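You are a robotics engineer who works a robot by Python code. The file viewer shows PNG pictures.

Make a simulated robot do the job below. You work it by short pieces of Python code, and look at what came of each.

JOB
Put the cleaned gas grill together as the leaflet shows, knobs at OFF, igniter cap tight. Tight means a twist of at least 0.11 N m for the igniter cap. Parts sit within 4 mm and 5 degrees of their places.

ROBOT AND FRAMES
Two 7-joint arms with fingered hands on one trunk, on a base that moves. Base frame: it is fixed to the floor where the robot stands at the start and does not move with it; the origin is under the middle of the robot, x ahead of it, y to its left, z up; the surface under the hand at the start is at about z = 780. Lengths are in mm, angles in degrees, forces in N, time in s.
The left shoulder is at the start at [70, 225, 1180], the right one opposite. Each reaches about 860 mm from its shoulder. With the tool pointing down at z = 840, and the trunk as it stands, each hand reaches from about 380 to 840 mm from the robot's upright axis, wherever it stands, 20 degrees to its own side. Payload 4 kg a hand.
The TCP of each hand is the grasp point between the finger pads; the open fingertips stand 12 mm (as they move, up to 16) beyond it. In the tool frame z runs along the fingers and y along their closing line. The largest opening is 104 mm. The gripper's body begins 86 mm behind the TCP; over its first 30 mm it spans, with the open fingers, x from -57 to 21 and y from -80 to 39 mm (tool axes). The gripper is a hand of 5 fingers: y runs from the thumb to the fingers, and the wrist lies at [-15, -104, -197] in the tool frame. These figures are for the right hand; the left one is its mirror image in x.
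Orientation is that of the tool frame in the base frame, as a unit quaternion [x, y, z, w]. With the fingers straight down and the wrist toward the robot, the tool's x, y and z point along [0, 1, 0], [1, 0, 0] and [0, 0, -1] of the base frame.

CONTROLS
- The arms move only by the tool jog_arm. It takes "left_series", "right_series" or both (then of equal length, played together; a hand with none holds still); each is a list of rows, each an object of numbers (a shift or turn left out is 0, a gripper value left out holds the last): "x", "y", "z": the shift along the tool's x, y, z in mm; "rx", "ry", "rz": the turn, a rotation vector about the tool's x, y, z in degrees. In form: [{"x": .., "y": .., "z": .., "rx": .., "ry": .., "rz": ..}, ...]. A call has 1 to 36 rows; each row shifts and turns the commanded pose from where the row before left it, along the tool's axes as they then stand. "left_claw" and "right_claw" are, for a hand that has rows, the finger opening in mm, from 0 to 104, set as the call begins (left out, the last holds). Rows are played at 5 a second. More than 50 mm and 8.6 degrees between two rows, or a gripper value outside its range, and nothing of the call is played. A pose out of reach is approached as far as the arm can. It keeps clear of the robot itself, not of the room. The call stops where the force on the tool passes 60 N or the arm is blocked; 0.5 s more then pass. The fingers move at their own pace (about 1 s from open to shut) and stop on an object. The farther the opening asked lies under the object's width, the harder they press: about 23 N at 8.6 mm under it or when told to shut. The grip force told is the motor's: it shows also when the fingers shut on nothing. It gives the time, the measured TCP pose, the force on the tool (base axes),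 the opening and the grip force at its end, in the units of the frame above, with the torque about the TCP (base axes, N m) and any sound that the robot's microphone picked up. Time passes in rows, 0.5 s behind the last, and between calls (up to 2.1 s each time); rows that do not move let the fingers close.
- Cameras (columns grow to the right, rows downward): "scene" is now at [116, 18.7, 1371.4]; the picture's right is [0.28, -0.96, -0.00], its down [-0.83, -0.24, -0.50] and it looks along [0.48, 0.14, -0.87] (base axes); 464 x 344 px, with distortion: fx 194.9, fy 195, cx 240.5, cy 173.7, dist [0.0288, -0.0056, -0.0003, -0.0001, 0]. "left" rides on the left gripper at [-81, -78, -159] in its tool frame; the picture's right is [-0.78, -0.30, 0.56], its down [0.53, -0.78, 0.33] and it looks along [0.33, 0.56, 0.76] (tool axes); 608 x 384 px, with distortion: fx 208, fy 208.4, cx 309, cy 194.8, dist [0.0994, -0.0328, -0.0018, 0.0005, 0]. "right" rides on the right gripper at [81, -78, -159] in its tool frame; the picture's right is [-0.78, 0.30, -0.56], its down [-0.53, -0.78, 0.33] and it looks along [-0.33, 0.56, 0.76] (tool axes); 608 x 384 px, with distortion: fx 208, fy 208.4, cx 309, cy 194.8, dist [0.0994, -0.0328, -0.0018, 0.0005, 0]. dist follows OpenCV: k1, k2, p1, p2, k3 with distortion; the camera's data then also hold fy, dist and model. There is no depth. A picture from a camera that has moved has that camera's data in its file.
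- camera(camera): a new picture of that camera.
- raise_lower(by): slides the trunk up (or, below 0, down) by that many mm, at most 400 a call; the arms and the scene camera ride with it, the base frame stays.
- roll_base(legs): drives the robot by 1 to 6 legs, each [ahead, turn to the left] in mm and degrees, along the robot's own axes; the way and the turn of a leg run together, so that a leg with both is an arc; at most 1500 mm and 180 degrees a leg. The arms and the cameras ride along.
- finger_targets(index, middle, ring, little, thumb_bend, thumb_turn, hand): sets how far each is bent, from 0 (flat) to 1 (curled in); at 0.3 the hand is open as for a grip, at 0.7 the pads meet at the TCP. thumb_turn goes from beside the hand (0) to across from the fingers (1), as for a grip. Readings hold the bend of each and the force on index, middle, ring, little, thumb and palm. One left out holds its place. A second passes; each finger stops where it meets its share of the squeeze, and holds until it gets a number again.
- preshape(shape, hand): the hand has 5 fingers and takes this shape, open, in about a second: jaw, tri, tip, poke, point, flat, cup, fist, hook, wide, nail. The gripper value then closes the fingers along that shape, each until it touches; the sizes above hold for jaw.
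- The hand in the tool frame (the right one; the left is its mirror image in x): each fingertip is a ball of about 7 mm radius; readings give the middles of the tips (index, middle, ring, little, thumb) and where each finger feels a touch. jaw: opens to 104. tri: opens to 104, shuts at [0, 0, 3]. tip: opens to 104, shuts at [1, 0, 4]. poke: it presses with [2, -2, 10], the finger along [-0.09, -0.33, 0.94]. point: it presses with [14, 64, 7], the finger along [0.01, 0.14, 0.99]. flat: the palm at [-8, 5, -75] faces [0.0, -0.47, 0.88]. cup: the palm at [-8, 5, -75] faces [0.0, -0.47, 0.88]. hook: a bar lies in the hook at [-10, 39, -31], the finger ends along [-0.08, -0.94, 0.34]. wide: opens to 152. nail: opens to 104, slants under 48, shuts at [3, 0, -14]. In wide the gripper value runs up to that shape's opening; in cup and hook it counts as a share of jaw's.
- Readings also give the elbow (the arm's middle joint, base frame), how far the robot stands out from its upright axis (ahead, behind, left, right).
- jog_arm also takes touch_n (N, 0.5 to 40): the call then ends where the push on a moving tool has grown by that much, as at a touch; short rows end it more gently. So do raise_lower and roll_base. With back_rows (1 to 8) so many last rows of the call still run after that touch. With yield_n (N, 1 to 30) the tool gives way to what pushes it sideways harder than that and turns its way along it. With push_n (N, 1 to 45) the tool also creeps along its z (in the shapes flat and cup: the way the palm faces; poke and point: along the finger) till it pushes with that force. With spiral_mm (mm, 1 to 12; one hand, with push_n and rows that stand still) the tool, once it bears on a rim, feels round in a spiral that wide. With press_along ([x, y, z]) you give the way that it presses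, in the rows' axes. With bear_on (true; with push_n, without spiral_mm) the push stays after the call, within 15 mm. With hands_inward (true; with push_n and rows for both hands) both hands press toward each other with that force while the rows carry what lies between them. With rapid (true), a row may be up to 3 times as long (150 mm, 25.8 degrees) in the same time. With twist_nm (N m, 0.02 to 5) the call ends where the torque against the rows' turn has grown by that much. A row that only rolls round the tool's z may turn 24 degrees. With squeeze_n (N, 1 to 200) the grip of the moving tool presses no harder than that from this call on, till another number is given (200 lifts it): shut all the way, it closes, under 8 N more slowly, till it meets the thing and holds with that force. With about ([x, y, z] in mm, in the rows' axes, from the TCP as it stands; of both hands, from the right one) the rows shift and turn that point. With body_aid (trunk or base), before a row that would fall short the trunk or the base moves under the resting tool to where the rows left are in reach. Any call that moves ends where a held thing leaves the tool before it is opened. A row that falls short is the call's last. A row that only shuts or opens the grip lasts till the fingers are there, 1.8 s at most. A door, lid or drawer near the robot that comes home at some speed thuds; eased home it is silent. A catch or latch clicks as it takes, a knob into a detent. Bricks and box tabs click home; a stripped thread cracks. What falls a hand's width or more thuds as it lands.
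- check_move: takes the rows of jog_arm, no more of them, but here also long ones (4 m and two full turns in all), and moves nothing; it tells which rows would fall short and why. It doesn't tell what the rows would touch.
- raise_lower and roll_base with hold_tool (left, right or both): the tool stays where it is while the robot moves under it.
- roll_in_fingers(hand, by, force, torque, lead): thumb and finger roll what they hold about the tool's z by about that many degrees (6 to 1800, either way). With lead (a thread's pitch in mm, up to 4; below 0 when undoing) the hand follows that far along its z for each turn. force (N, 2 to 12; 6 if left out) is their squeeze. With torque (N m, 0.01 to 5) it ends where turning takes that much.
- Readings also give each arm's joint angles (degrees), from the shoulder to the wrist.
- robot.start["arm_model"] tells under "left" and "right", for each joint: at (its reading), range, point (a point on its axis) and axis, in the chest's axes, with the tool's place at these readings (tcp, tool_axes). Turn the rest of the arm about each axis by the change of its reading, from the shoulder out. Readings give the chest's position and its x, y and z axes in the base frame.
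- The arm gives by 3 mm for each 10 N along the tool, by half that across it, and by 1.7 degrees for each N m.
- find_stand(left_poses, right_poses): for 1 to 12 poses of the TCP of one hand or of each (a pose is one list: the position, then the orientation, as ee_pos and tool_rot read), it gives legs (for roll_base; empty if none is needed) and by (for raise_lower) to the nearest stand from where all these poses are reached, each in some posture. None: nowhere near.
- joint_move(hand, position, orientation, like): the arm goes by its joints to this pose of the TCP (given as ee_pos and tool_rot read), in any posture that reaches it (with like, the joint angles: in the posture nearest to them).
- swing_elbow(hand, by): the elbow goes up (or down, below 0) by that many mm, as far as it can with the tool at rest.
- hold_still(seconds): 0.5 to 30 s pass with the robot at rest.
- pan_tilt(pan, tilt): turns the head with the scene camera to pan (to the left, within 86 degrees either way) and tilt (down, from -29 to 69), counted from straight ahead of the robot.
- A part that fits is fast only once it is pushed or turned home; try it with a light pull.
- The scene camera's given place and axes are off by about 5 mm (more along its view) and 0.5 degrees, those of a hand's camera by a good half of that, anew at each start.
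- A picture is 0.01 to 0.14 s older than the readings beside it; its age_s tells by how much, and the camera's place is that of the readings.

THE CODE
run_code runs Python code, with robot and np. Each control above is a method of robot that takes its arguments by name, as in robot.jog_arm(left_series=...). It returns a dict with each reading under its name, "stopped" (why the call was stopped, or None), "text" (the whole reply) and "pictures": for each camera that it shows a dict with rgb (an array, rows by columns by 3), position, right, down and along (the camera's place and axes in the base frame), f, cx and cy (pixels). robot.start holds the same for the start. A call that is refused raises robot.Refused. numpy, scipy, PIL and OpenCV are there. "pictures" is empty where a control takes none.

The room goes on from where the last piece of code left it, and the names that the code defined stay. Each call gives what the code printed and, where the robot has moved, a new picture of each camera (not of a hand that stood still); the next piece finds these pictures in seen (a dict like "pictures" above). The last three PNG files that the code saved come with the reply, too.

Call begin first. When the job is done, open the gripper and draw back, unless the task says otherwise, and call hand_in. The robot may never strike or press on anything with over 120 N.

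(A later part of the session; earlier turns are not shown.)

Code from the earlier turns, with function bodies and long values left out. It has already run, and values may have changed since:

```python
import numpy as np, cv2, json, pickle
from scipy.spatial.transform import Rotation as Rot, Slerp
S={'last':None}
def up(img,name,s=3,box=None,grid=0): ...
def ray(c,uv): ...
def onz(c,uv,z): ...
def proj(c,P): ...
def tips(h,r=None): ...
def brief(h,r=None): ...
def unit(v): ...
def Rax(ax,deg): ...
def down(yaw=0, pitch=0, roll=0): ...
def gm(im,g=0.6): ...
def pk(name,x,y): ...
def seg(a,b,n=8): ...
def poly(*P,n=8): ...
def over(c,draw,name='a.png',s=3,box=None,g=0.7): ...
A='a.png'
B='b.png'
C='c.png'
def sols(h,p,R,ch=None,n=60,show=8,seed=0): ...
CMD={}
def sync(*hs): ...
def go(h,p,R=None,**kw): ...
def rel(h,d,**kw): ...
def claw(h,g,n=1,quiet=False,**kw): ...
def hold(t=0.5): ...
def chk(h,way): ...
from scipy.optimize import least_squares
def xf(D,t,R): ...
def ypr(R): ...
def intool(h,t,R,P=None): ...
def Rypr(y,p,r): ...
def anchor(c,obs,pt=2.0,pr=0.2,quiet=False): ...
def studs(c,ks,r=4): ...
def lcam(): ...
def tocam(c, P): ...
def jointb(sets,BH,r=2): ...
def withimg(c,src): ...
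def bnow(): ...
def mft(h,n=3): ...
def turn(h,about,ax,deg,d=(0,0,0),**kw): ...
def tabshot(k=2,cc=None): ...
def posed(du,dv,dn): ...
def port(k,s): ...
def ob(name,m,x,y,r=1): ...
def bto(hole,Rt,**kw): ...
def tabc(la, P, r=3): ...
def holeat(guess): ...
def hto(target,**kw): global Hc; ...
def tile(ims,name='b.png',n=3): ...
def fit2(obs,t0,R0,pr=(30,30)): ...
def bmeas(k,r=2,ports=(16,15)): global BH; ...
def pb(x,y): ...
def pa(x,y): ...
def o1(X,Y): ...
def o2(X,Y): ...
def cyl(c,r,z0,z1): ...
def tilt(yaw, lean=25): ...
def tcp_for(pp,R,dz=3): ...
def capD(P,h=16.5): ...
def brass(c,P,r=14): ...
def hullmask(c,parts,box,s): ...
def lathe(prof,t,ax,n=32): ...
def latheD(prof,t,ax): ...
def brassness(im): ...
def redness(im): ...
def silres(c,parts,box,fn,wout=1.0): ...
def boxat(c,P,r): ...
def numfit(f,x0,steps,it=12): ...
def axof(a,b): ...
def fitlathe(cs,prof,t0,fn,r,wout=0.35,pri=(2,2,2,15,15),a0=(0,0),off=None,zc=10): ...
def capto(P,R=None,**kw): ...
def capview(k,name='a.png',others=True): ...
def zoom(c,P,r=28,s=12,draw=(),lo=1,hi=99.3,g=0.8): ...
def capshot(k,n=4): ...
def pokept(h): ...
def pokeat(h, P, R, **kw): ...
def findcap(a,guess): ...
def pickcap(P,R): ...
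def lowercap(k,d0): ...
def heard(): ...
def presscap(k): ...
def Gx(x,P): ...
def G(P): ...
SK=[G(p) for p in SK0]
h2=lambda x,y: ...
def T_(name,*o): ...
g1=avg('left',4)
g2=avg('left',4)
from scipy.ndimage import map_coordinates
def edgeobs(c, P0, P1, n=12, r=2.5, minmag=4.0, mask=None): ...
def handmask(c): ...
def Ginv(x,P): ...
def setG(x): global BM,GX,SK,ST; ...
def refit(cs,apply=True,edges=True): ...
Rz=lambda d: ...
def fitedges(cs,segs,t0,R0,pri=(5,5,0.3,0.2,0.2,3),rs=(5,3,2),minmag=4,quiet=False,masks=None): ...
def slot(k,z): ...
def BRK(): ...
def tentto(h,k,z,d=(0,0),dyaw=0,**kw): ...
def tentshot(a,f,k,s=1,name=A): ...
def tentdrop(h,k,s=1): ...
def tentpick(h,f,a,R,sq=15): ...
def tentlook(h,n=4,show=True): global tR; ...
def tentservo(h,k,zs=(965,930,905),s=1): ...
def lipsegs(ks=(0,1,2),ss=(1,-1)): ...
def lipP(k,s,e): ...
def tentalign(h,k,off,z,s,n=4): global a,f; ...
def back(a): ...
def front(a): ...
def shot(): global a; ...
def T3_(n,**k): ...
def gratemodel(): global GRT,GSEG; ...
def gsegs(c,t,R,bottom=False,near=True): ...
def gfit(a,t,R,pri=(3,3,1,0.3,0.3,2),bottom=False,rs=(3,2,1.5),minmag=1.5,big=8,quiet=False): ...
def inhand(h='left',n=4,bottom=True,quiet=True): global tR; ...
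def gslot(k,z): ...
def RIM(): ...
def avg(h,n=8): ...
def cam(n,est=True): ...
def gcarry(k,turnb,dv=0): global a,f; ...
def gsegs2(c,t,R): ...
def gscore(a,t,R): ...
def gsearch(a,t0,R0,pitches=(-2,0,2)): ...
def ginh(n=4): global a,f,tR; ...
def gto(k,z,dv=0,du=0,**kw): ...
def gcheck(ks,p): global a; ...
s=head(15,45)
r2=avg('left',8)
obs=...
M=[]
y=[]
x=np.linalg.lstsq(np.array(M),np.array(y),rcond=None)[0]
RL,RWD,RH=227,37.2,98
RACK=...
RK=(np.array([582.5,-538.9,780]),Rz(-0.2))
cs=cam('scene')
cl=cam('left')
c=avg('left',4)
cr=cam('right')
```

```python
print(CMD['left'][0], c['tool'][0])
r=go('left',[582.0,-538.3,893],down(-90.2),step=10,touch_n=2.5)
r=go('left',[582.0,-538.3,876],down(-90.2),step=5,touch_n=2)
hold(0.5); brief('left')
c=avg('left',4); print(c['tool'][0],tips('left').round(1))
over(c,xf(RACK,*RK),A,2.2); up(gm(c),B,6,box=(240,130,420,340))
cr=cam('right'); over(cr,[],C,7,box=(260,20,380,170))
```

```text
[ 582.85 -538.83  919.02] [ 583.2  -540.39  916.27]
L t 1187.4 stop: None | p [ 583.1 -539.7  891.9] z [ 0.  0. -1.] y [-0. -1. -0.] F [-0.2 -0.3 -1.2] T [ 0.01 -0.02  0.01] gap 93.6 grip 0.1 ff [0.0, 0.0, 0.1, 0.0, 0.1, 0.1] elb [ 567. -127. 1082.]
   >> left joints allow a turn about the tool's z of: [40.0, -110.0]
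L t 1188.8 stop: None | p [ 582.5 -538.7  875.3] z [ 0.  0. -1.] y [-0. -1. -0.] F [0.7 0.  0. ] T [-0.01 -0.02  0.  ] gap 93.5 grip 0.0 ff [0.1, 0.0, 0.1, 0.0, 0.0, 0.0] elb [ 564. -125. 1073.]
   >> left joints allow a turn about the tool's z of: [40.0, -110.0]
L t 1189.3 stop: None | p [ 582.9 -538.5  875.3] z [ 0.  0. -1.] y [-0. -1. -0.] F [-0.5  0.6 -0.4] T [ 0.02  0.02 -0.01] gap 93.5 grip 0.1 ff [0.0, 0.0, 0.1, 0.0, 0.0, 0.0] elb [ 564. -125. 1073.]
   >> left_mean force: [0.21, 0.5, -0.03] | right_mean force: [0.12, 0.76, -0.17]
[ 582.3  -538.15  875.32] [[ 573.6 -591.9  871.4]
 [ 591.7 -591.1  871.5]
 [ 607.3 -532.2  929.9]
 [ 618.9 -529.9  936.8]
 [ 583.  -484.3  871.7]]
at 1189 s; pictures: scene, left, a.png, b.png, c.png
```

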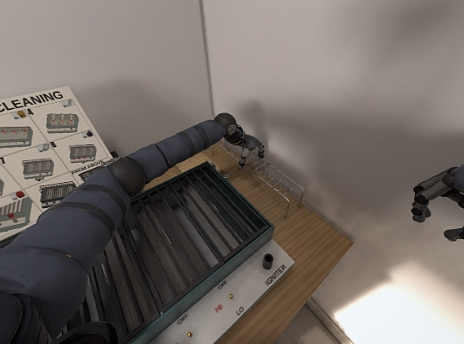

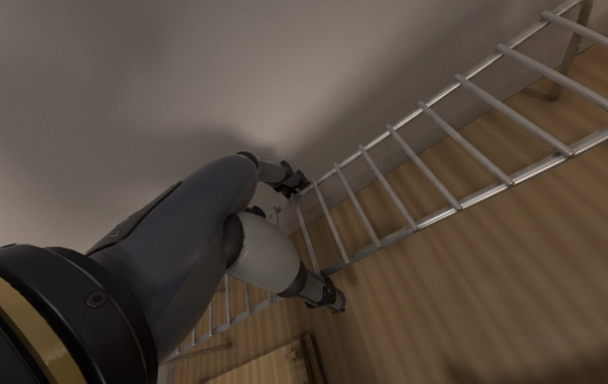

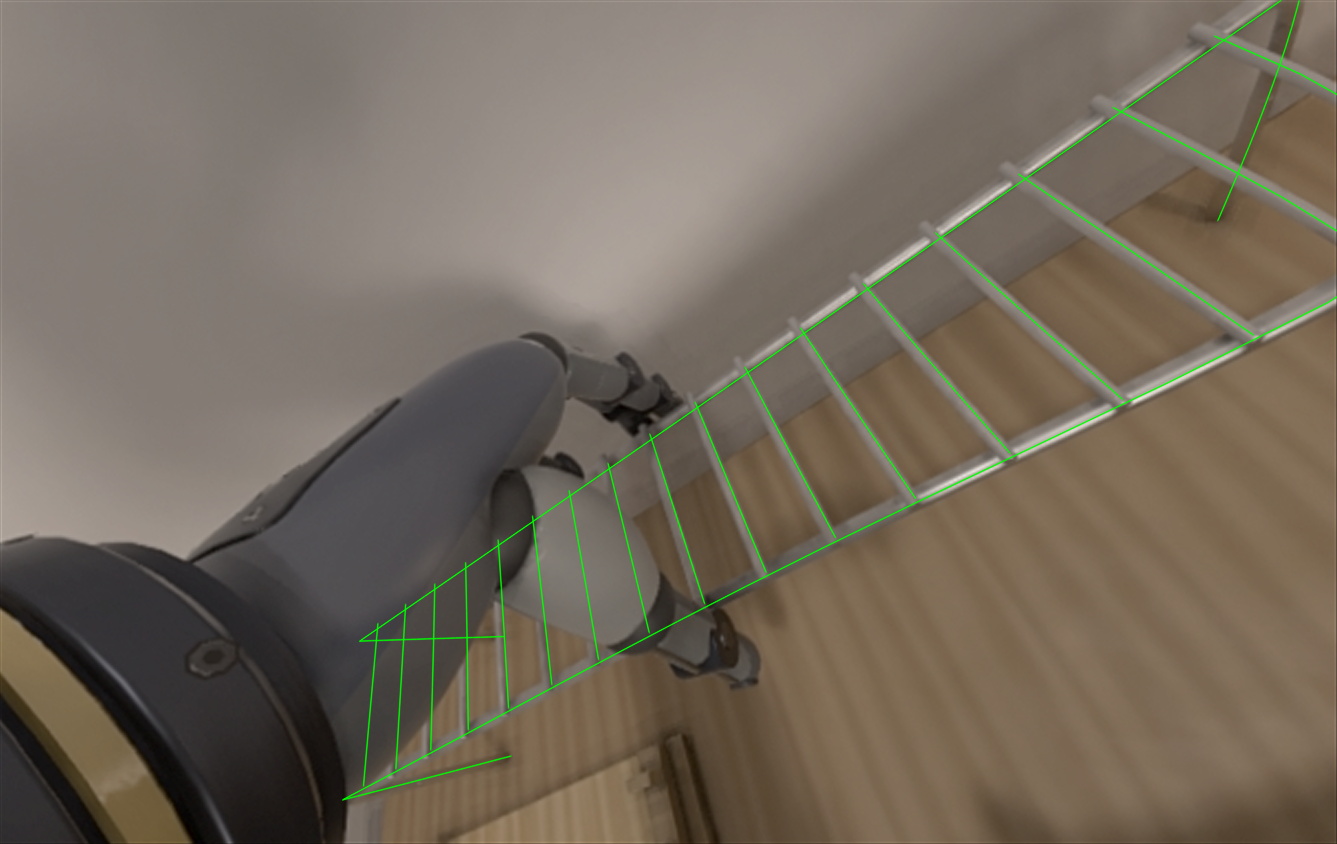

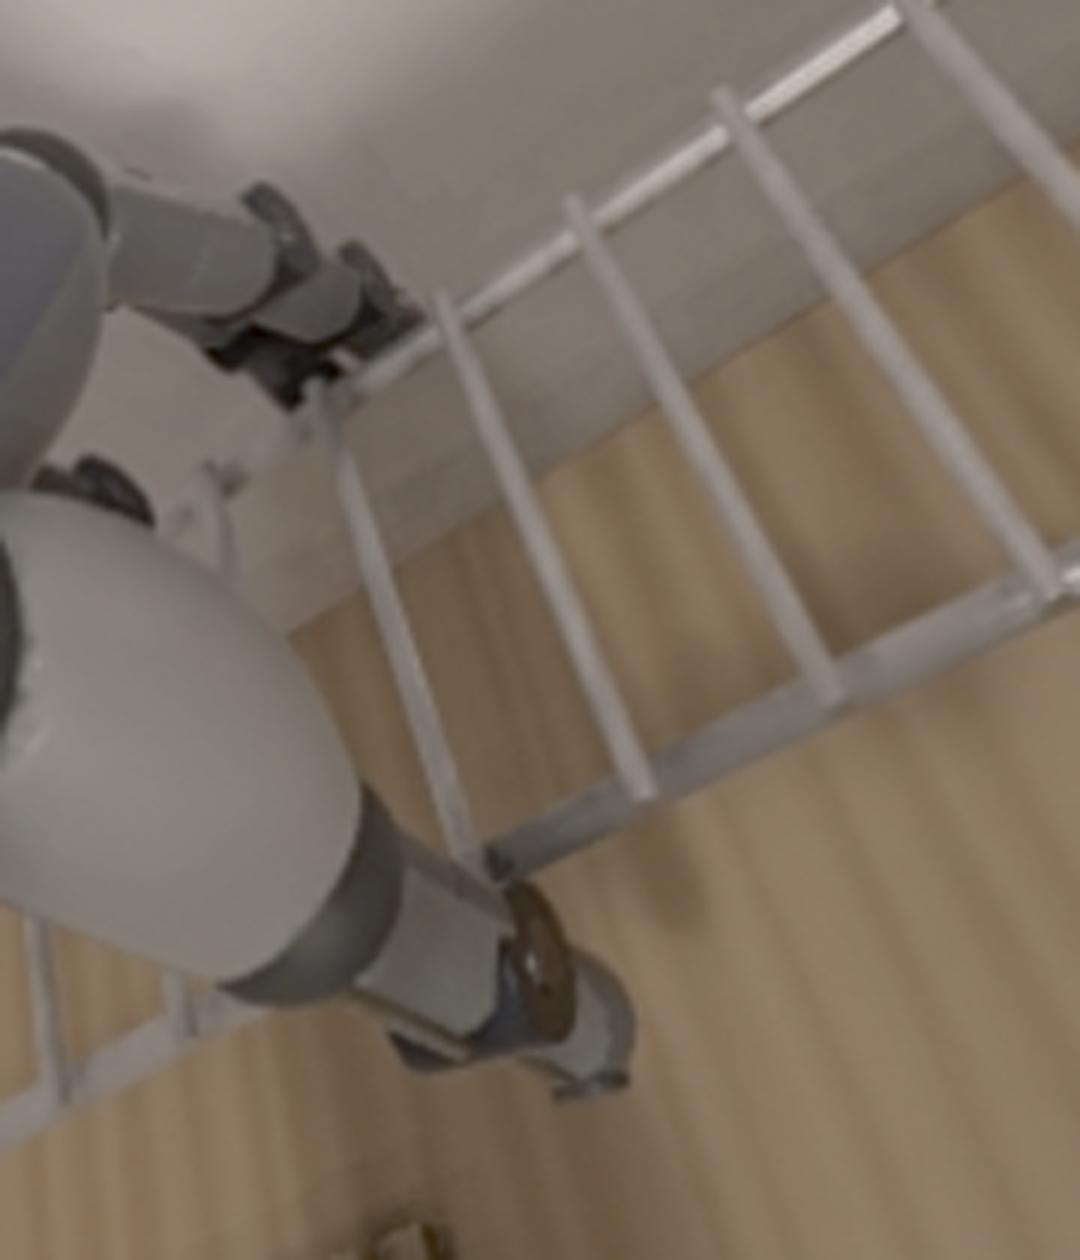

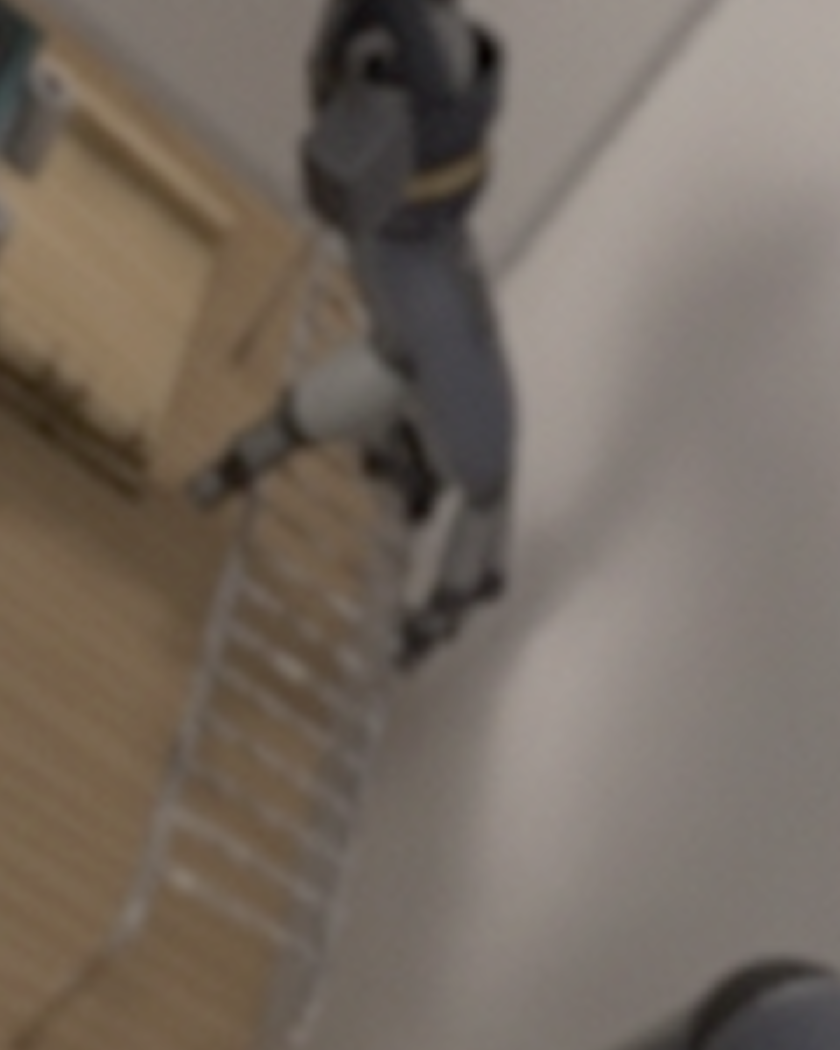

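```python
cRK0=c
r=claw('left',60,n=3,squeeze_n=12)
print({k:v for k,v in r.items() if k.startswith('left') and ('touch' in k or 'tips' in k or 'bend' in k)})
c=avg('left',4); print(c['tool'][0],tips('left').round(1))
over(c,xf(RACK,*RK),A,2.2); up(gm(c),B,6,box=(240,130,420,340))
cr=cam('right'); over(cr,[],C,7,box=(260,20,380,170))
```

```text
L t 1191.8 stop: None | p [ 583.6 -540.4  874.5] z [ 0.  0. -1.] y [-0. -1. -0.] F [-0.1 -0.8 -0.9] T [-0.04 -0.02 -0.01] gap 70.0 grip 12.1 ff [7.0, 4.9, 0.0, 0.1, 12.5, 0.0] elb [ 564. -127. 1075.]
   >> left_mean force: [-0.06, 0.06, -0.27] | left_touch: [[-10.4, 39.7, -5.6], [7.9, 40.2, -5.3], -, -, [0.5, -39.8, -5.4]] | right_mean force: [0.08, 0.06, -0.01] | left joints allow a turn about the tool's z of: [40.0, -110.0]
{'left_bend': [0.43, 0.47, 1.0, 1.0, 0.41, 0.99], 'left_fingertips': [[-9.8, 42.1, 4.1], [7.4, 38.0, 3.7], [25.7, -5.4, -66.3], [37.4, -6.1, -70.8], [0.9, -44.3, 3.6]], 'left_touch': [[-10.4, 39.7, -5.6], [7.9, 40.2, -5.3], None, None, [0.5, -39.8, -5.4]]}
[ 582.52 -539.43  874.44] [[ 573.6 -582.5  870.2]
 [ 590.8 -578.4  870.7]
 [ 609.3 -535.4  940.8]
 [ 621.  -534.8  945.3]
 [ 584.7 -496.1  871.1]]
at 1192 s; pictures: scene, left, a.png, b.png, c.png
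```

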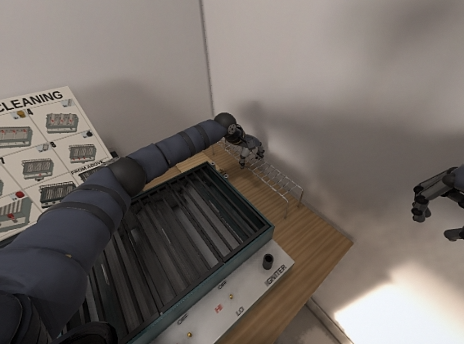

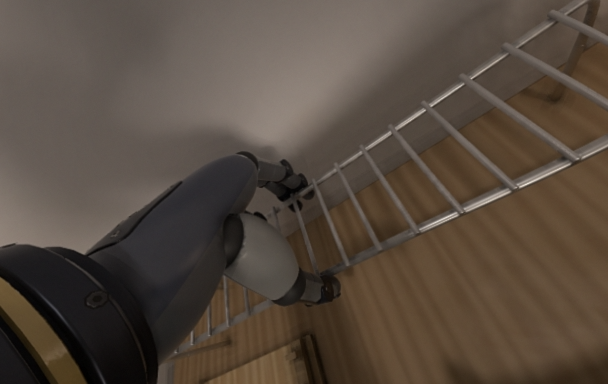

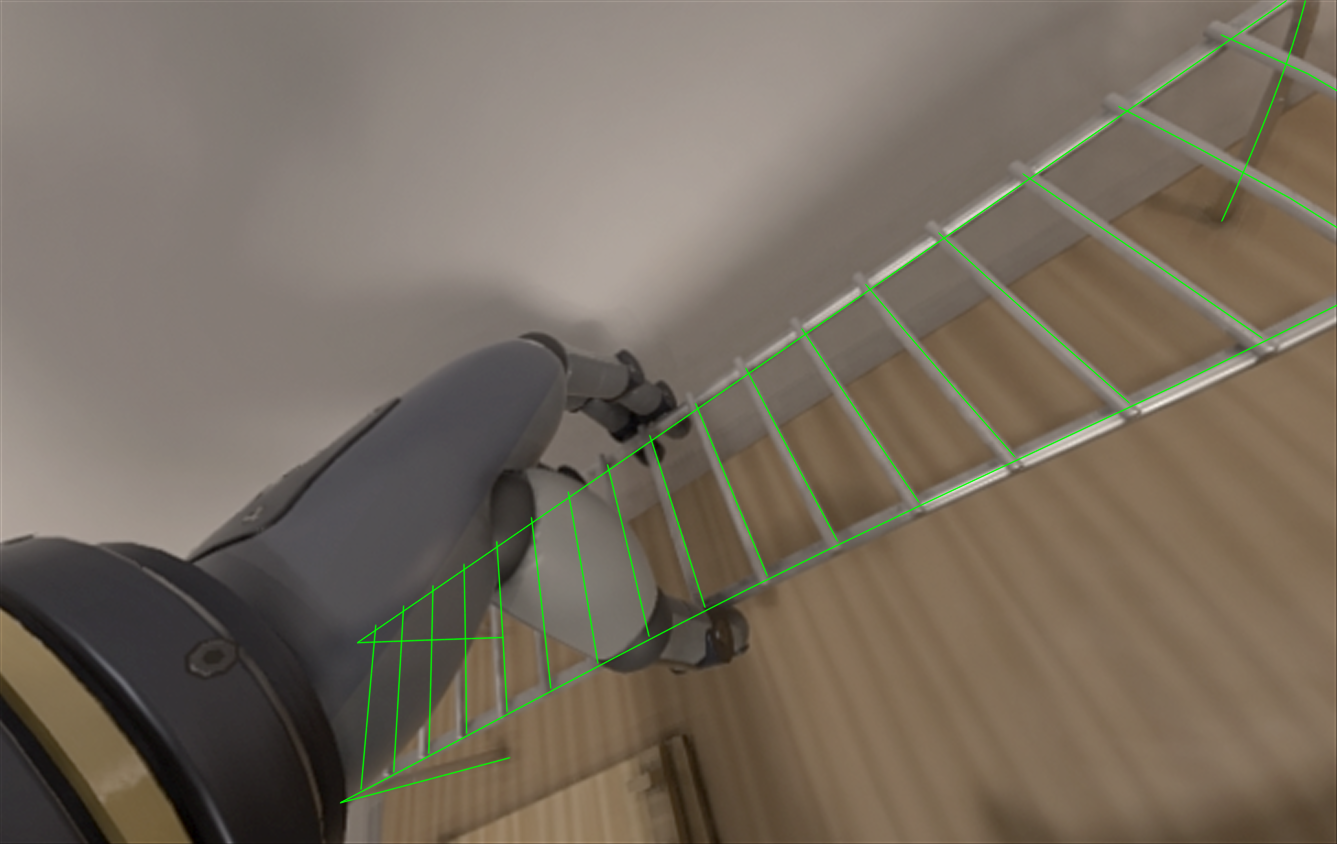

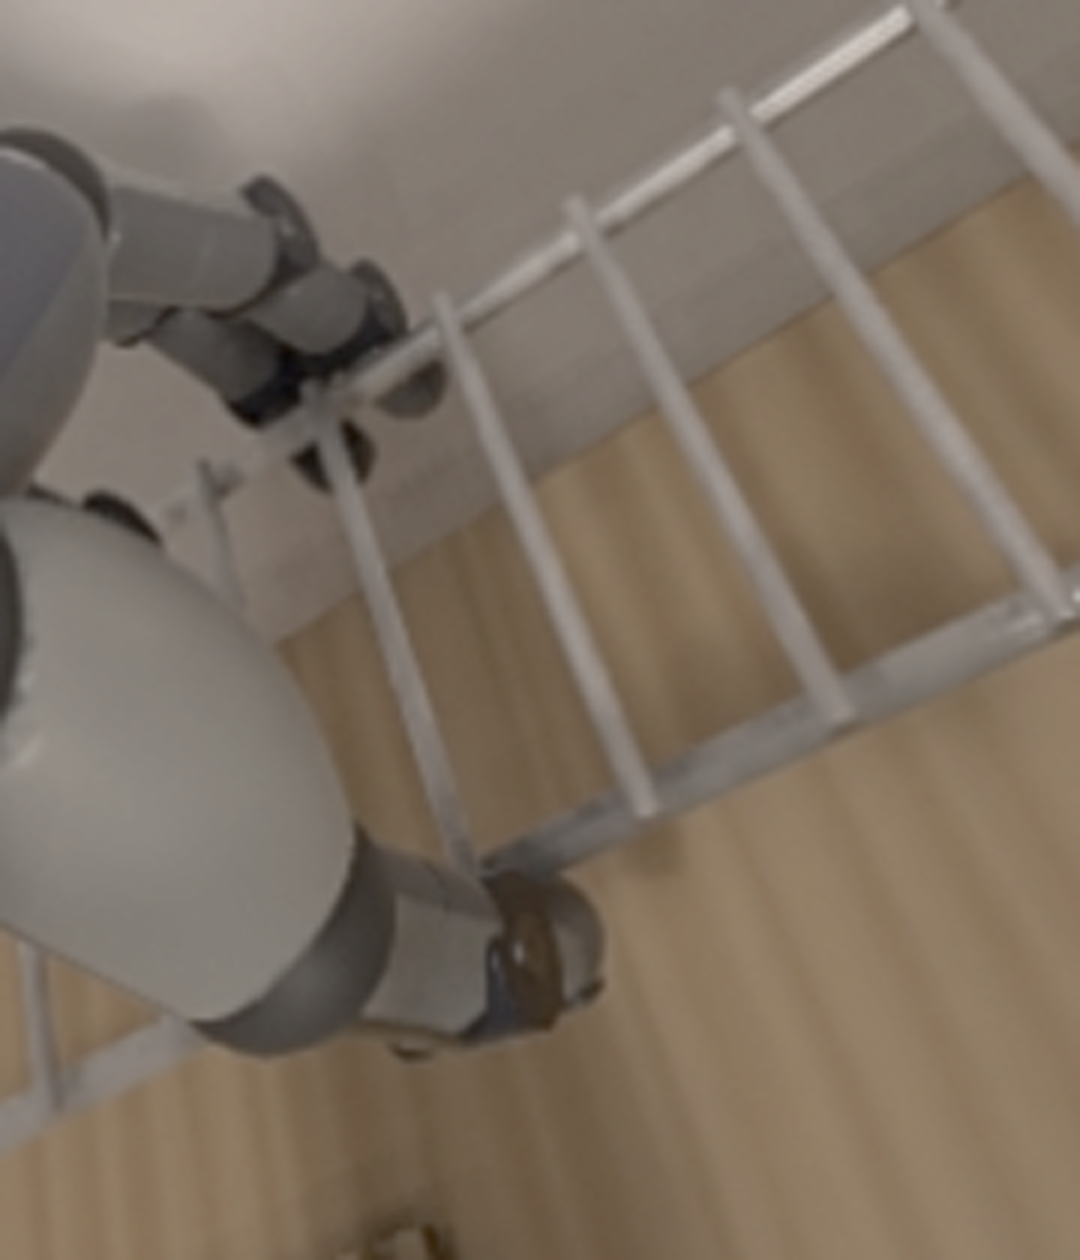

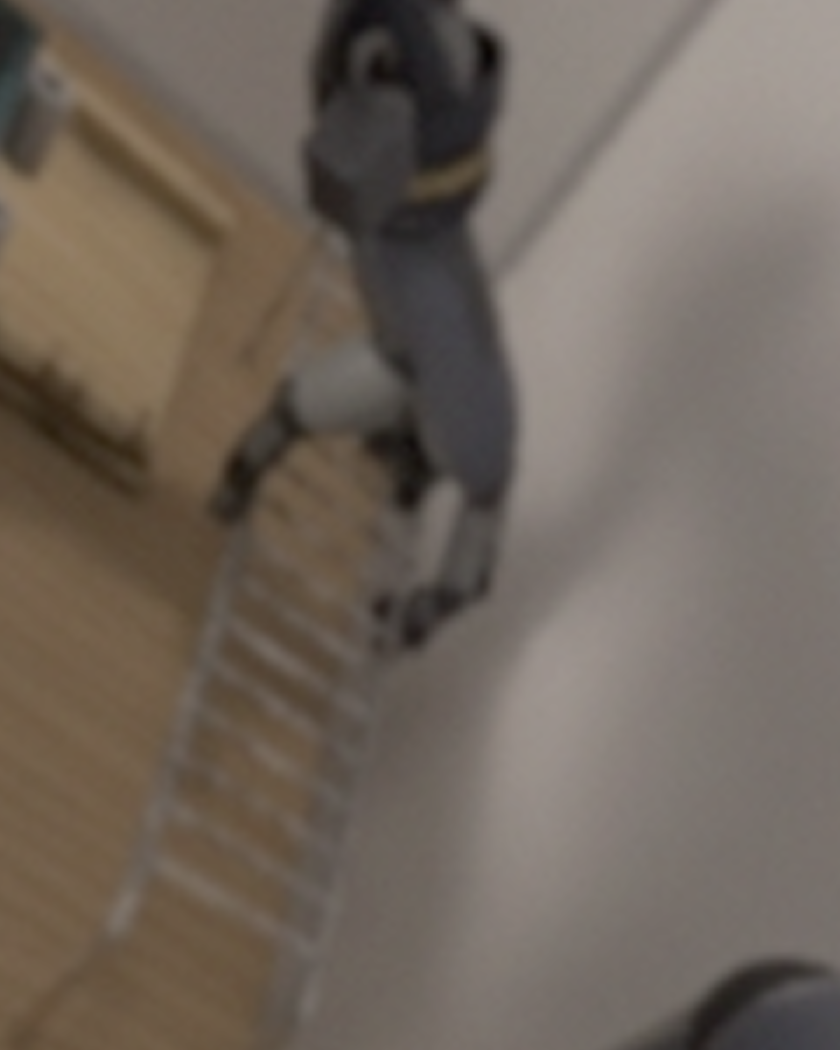

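```python
F0,T0=mft('left',3)
cRK1=c
rel('left',[0,0,25],step=5)
F1,T1=mft('left',3); print('load',F1-F0,T1-T0)
c=avg('left',4); cRK2=c
p,R=c['tool']; tR=intool('left',*RK,cRK1['tool'])
over(c,xf(RACK,p+R@tR[0],R@tR[1]),A,2.2)
cr=cam('right'); over(cr,xf(RACK[:2],p+R@tR[0],R@tR[1]),C,5,box=(240,0,400,200))
```

```text
F [ 0.2  -0.17 -0.98] T [ 0.02  0.04 -0.01] p [ 581.9 -538.6  874.6] cmd [ 582.1 -538.4  875.9]
L t 1195.2 stop: None | p [ 581.6 -539.7  898.9] z [ 0.  0. -1.] y [-0. -1. -0.] F [-0.1 -0.8 -3.4] T [-0.02 -0.03  0.01] gap 69.3 grip 11.7 ff [7.5, 3.7, 0.0, 0.0, 11.6, 0.0] elb [ 566. -126. 1084.]
   >> left_touch: [[-10.1, 41.1, -7.1], [9.2, 40.0, -7.6], -, -, [-0.8, -40.0, -5.0]] | left joints allow a turn about the tool's z of: [40.0, -110.0]
  F [-0.02  0.12 -3.54] T [-0.01  0.02 -0.02] p [ 581.8 -539.6  898.9] cmd [ 582.  -538.6  900.5]
load [-0.22  0.3  -2.56] [-0.03 -0.02 -0.01]
at 1197 s; pictures: scene, left, a.png, c.png
```

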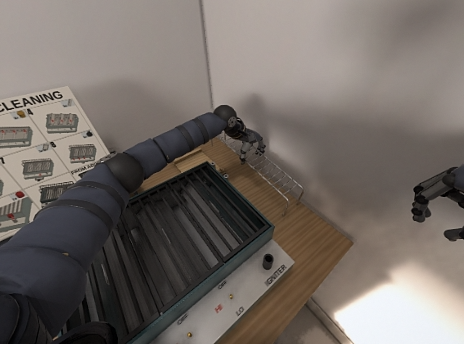

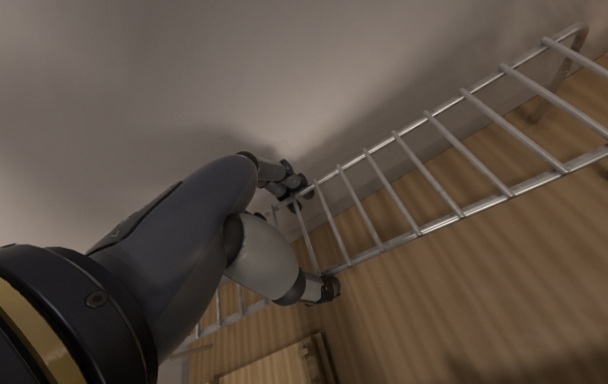

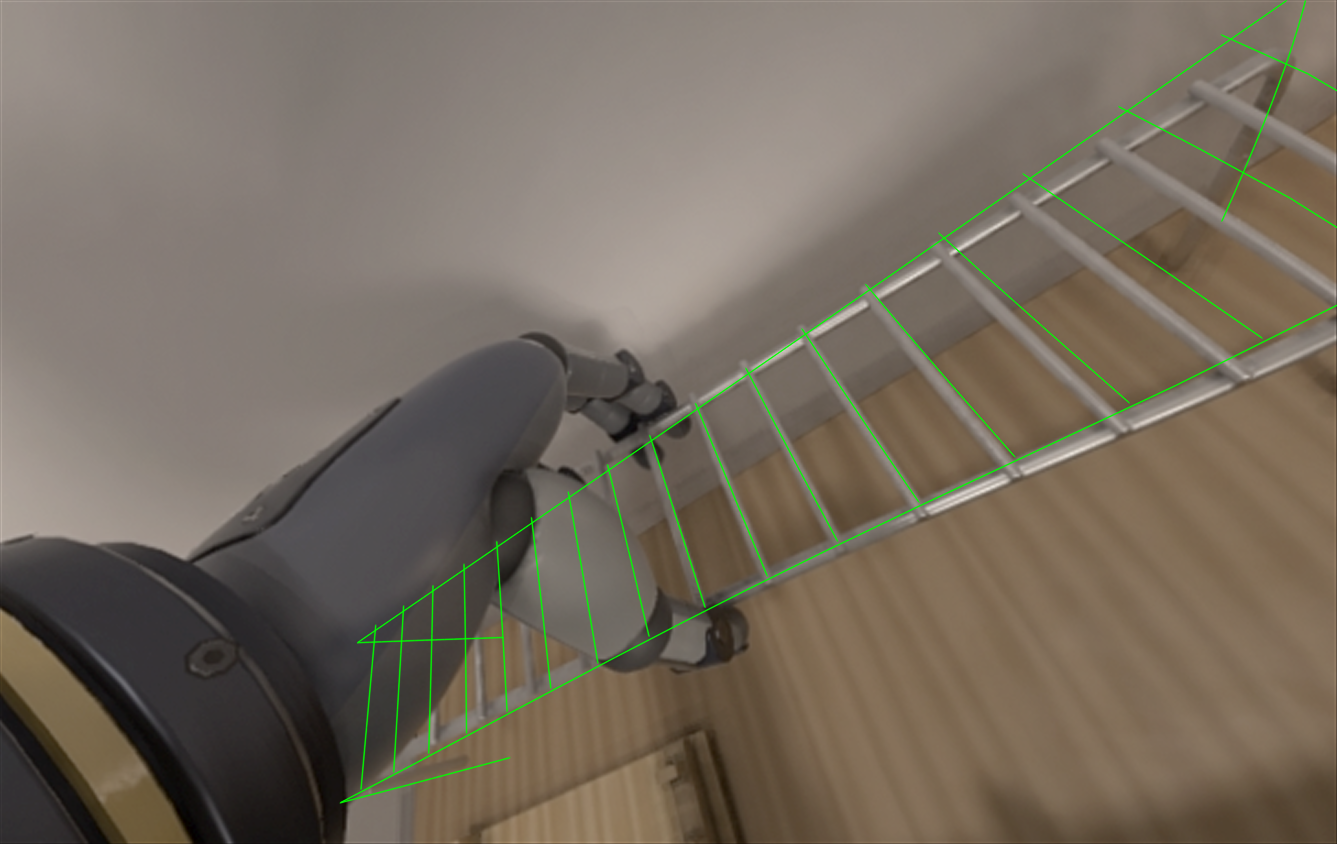

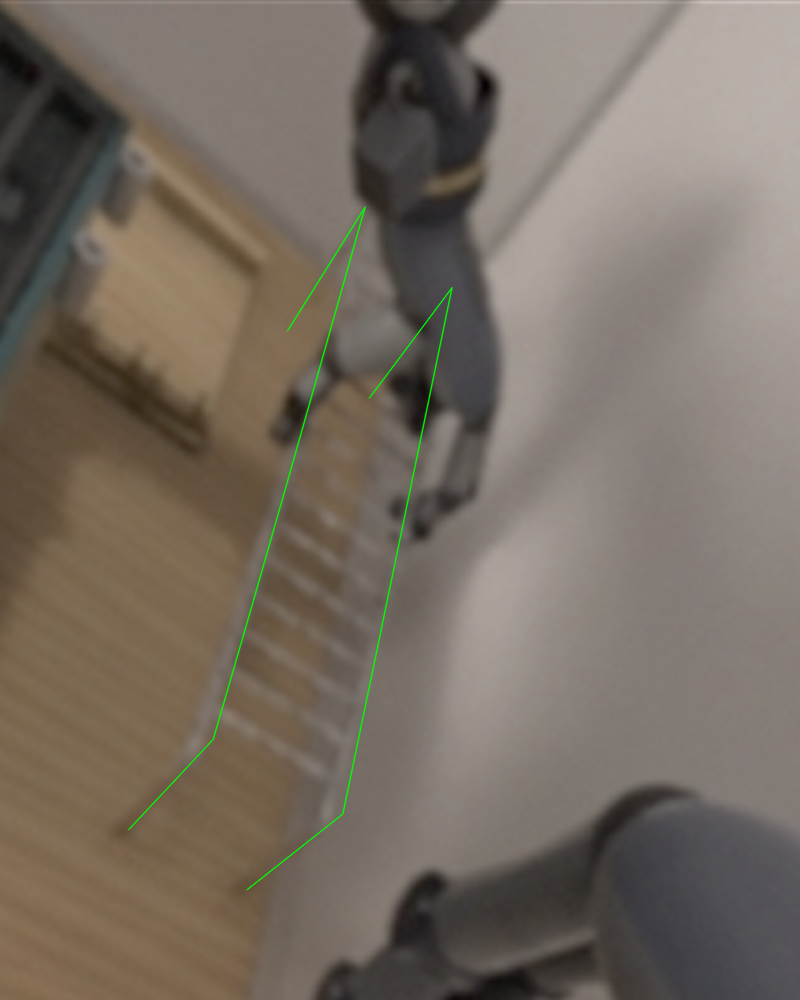

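```python
src='''
def wireobs(c,P0,P1,rad,n=8,r=3,minmag=5.0,mask=None):
    out=[]; im=c.get('f32',c['rgb'].astype(np.float32)); H,W=im.shape[:2]
    P0=np.array(P0,float);P1=np.array(P1,float); d=unit(P1-P0)
    for s in np.linspace(0,1,n):
        P=P0+(P1-P0)*s; q=proj(c,P); q2=proj(c,P+d)
        if not(8<q[0]<W-8 and 8<q[1]<H-8): continue
        if mask is not None and mask[int(q[1]),int(q[0])]: continue
        t=unit(q2-q); nn=np.array([-t[1],t[0]])
        e=unit(np.cross(d,P-c['position'])); hw=max(abs((proj(c,P+e*rad)-q)@nn),0.9)
        ss=np.arange(-r-hw-1.5,r+hw+1.51,0.25); pr=0
        for a in (-1.5,-0.5,0.5,1.5):
            xy=q+ss[:,None]*nn+a*t; pr=pr+np.stack([map_coordinates(im[...,k],[xy[:,1],xy[:,0]],order=1) for k in range(3)],-1)/4
        g=pr[4:]-pr[:-4]; sc=ss[2:-2]; o=np.arange(-r,r+.01,.1)
        g1=np.stack([np.interp(o-hw,sc,g[:,k]) for k in range(3)],-1); g2=np.stack([np.interp(o+hw,sc,g[:,k]) for k in range(3)],-1)
        m=np.sqrt(np.clip(-(g1*g2).sum(1),0,None)); w=m*np.exp(-0.5*(o/(r*1.1))**2); k=w.argmax()
        if m[k]<minmag or k in(0,len(o)-1): continue
        sel=(np.abs(o-o[k])<1.0); ww=np.clip(m[sel]-0.7*m[k],0,None); ee=(ww*o[sel]).sum()/ww.sum()
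        out.append((P,q+ee*nn,nn))
    return out
RPAR=dict(L=227.,W=37.2,H=98.,dz=4.,pit=25.25)
def rsegs(p=RPAR):
    L,W,H=p['L'],p['W'],p['H']; s=[]
    for k in range(-8,9): s.append(([k*p['pit'],-W+8,H+p['dz']],[k*p['pit'],W-8,H+p['dz']],1.75,5))
    for w in(1,-1):
        for k in range(-8,8): s.append(([(k+.35)*p['pit'],w*W,H],[(k+.65)*p['pit'],w*W,H],2.5,2))
        for e in(1,-1): s.append(([e*L,w*W,6],[e*L,w*W,H-14],2.5,8))
    return s
def rackD(p=RPAR):
    L,W,H=p['L'],p['W'],p['H']
    return [poly([-L,w*W,0],[-L,w*W,H],[L,w*W,H],[L,w*W,0],n=16) for w in(1,-1)]+[seg([k*p['pit'],-W-2.5,H+p['dz']],[k*p['pit'],W+2.5,H+p['dz']],4) for k in range(-8,9)]
def fitwires(cs,t0,R0,pri=(5,5,5,3,3,3),rs=(6,4,2.5,2),minmag=4,masks=None,quiet=False,segs=None,ctr=(0,0,98.)):
    ctr=np.array(ctr); c0=np.array(t0,float)+R0@ctr; x=np.zeros(6); segs=segs or rsegs()
    def T(x):
        R=Rot.from_rotvec(np.radians(x[3:])).as_matrix()@R0; return c0+x[:3]-R@ctr,R
    for r in rs:
        t,R=T(x); E=[]
        for i,c in enumerate(cs):
            m=handmask(c) if masks is None else masks[i]
            for a,b,rad,n in segs:
                E+=[(i,R.T@(P-t),q,nn) for P,q,nn in wireobs(c,t+R@np.array(a,float),t+R@np.array(b,float),rad,n,r,minmag,m)]
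        I=np.array([e[0] for e in E]); M=np.array([e[1] for e in E]); Q=np.array([e[2] for e in E]); N=np.array([e[3] for e in E])
        def f(x):
            t,R=T(x); o=np.zeros(len(I))
            for i,c in enumerate(cs):
                k=I==i
                if k.any(): o[k]=((proj(c,t+M[k]@R.T)-Q[k])*N[k]).sum(1)
            return np.r_[o,x/np.array(pri)]
        x=least_squares(f,x,loss='cauchy',f_scale=max(0.4,r/4)).x
    t,R=T(x); S['E']=(I,M,Q,N)
    if not quiet: print('rack',(t+R@ctr).round(1),'ypr',ypr(R).round(2),'n',np.bincount(I),'med',np.median(np.abs(f(x)[:-6])).round(2))
    return t,R
def legs(t,R,p=RPAR): return np.array([t+R@np.array([e*p['L'],w*p['W'],0]) for e in(1,-1) for w in(1,-1)])
'''
open('lib12.py','w').write(src); exec(src)
a0=fitwires([cRK0],*RK); a1=fitwires([cRK1],*RK)
p,R=cRK2['tool']; tR=intool('left',*a1,cRK1['tool'])
t0,R0=p+R@tR[0],R@tR[1]
ctr=np.array([0,0,98.]); R1=Rax([0,1,0],-3)@R0; t1=t0+R0@ctr-R1@ctr
a2=fitwires([cRK2],t1,R1,rs=(8,6,4,2.5,2)); print(legs(*a2).round(1))
over(cRK0,xf(rackD(),*a0),A,2.2); over(cRK2,xf(rackD(),*a2),B,2.2)
```

```text
rack [ 583.6 -539.6  880.5] ypr [ 0.35 -0.55 -1.48] n [72] med 0.23
rack [ 583.7 -539.3  881.8] ypr [-0.24 -0.86 -2.53] n [71] med 0.22
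rack [ 582.1 -539.7  906.4] ypr [-0.38 -6.24 -3.36] n [67] med 0.21
[[ 818.8 -509.9  831.6]
 [ 817.8 -584.1  836. ]
 [ 367.5 -506.9  782.3]
 [ 366.5 -581.2  786.6]]
at 1197 s; pictures: a.png, b.png
```

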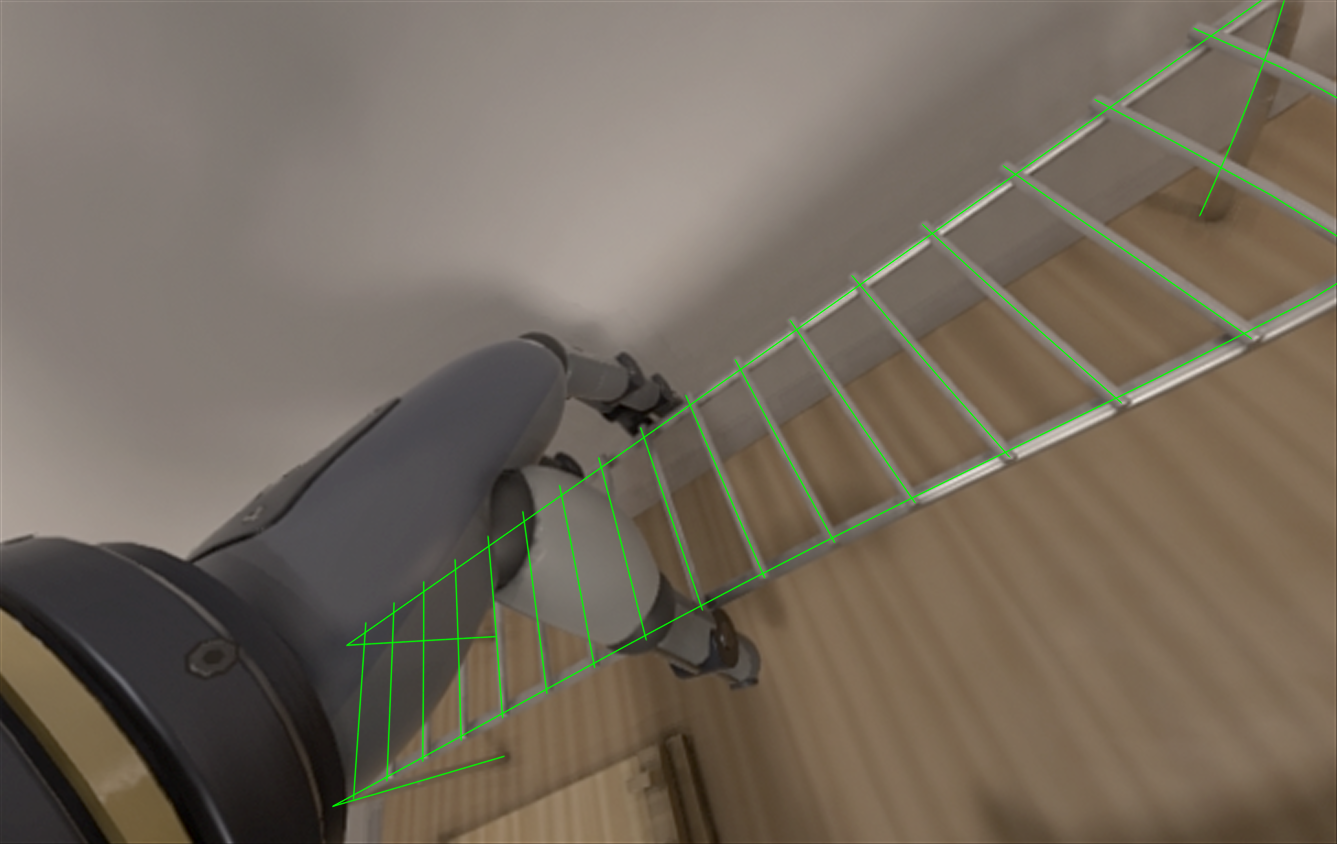

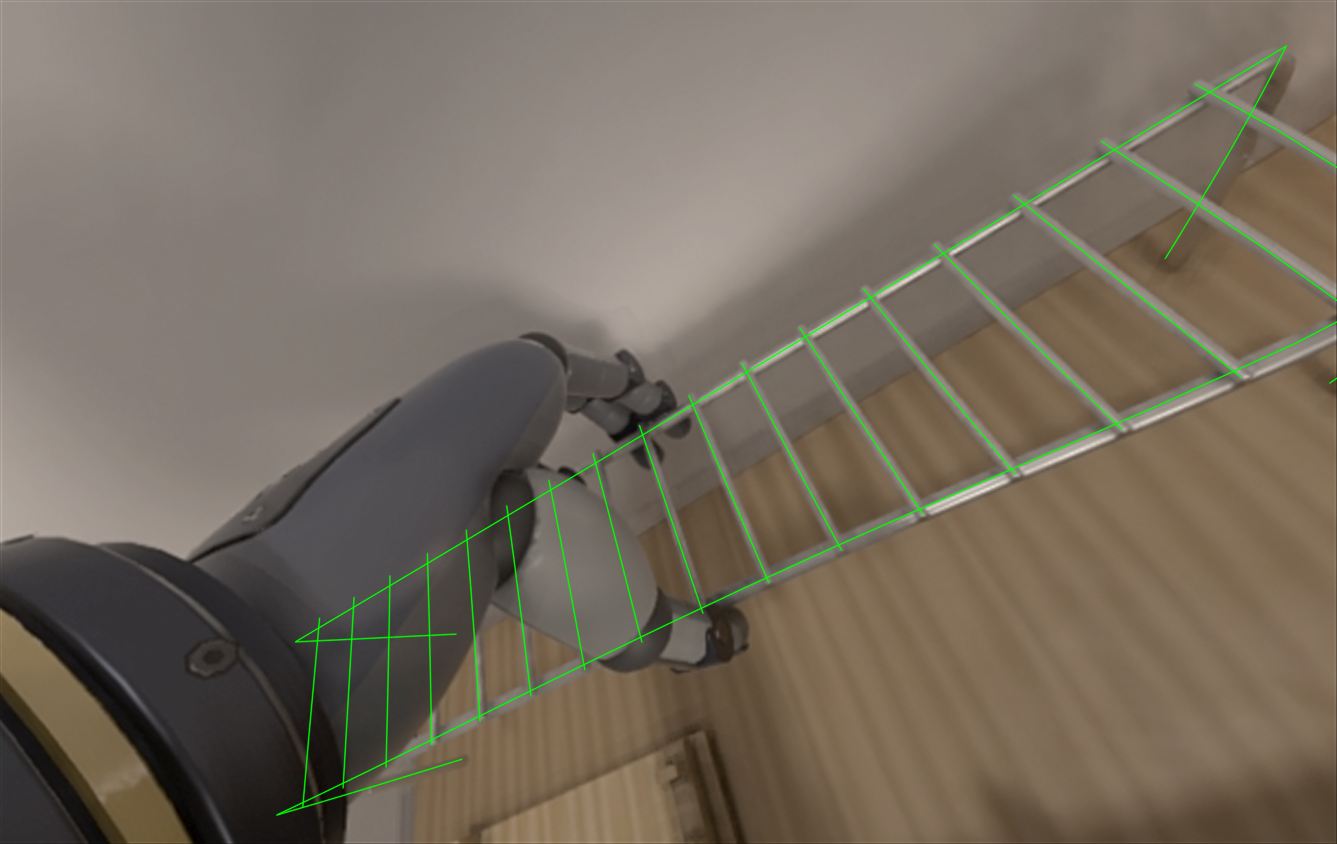

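```python
def track(h='left',n=4,quiet=False,**kw):
    c=avg(h,n); p,R=c['tool']; tR=S['rk']
    a=fitwires([c],p+R@tR[0],R@tR[1],quiet=quiet,**kw); S['rk']=intool(h,*a,c['tool'])
    if not quiet: print(' in tool',(S['rk'][0]+S['rk'][1]@ctr).round(1),ypr(Rax([1,0,0],180)@S['rk'][1]).round(2))
    return c,a
S['rk']=intool('left',*a2,cRK2['tool'])
rel('left',[0,0,25],step=5)
F1,T1=mft('left',3)
c,a=track(rs=(10,8,6,4,2.5,2)); print(legs(*a).round(1))
over(c,xf(rackD(),*a),A,2.2)
```

```text
L t 1198.1 stop: None | p [ 581.8 -539.1  924. ] z [ 0.  0. -1.] y [-0. -1. -0.] F [-0.   0.3 -3.4] T [-0.02  0.03 -0.01] gap 70.7 grip 11.8 ff [7.2, 4.1, 0.1, 0.0, 11.5, 0.1] elb [ 570. -127. 1095.]
   >> left_touch: [[-8.6, 40.5, -5.7], [8.9, 39.7, -7.7], -, -, [-0.5, -39.6, -4.9]] | left joints allow a turn about the tool's z of: [40.0, -110.0]
  F [ 0.07 -0.05 -3.93] T [-0.01 -0.   -0.01] p [ 581.8 -539.   923.6] cmd [ 582.  -538.7  925.2]
rack [ 582.7 -539.5  930. ] ypr [-0.25 -8.48 -1.73] n [73] med 0.26
 in tool [ 1.1  0.3 -6.6] [ 0.18 -8.57 -1.8 ]
[[ 822.  -506.3  865.4]
 [ 821.4 -580.6  867.7]
 [ 373.  -504.3  798.5]
 [ 372.3 -578.7  800.7]]
at 1200 s; pictures: scene, left, a.png
```

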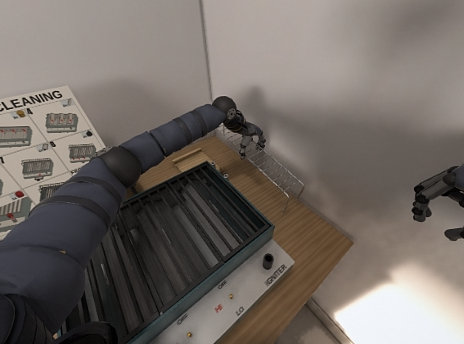

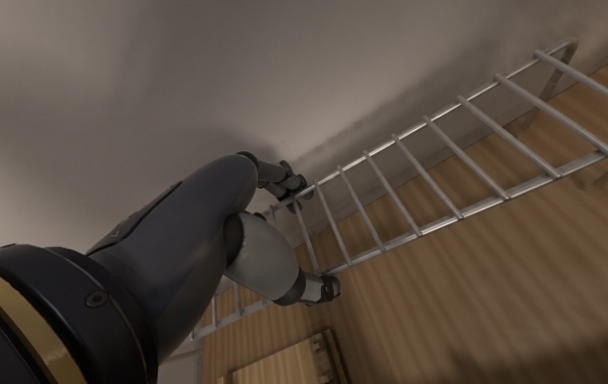

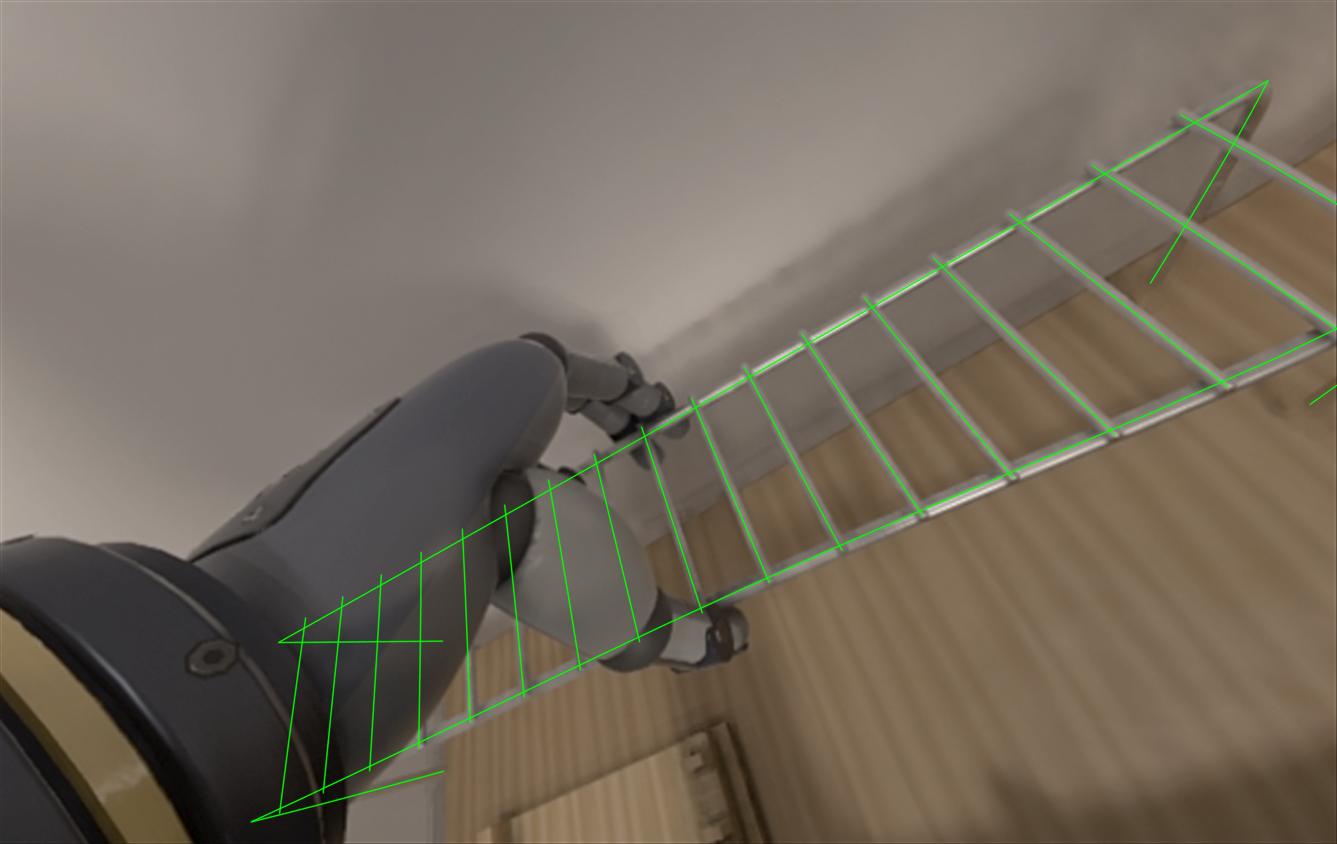

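```python
hold(2); c,a=track()
turn('left',CMD['left'][0],[0,1,0],7,d=(0,0,20),ang=1.5)
hold(1); c,a=track(); print(legs(*a).round(1))
chk('left',[(np.array([582,-530,1080.]),CMD['left'][1]),(np.array([570,-400,1085.]),Rax([0,0,1],25)@CMD['left'][1])])
over(c,xf(rackD(),*a),A,2.2)
```

```text
rack [ 582.5 -539.1  931.4] ypr [-0.88 -7.07 -3.39] n [65] med 0.21
 in tool [ 0.8 -0.  -8. ] [-0.45 -7.17 -3.46]
L t 1203.1 stop: None | p [ 582.8 -540.4  944. ] z [-0.12 -0.   -0.99] y [-0. -1.  0.] F [ 0.4  0.6 -4.5] T [0.01 0.04 0.02] gap 69.3 grip 12.0 ff [8.0, 3.6, 0.0, 0.0, 11.8, 0.1] elb [ 571. -133. 1103.]
   >> left_touch: [[-9.7, 41.0, -6.9], [7.8, 40.0, -6.6], -, -, [-0.2, -40.3, -5.7]] | left joints allow a turn about the tool's z of: [40.0, -110.0]
rack [ 583.6 -541.   949.5] ypr [-1.16  0.3  -2.37] n [71] med 0.27
 in tool [ 0.8  0.7 -5.8] [-0.65 -6.53 -2.24]
[[ 810.7 -512.5  848.8]
 [ 809.2 -586.8  851.9]
 [ 356.8 -503.4  851.2]
 [ 355.3 -577.7  854.3]]
every row is in reach
at 1204 s; pictures: scene, left, a.png
```

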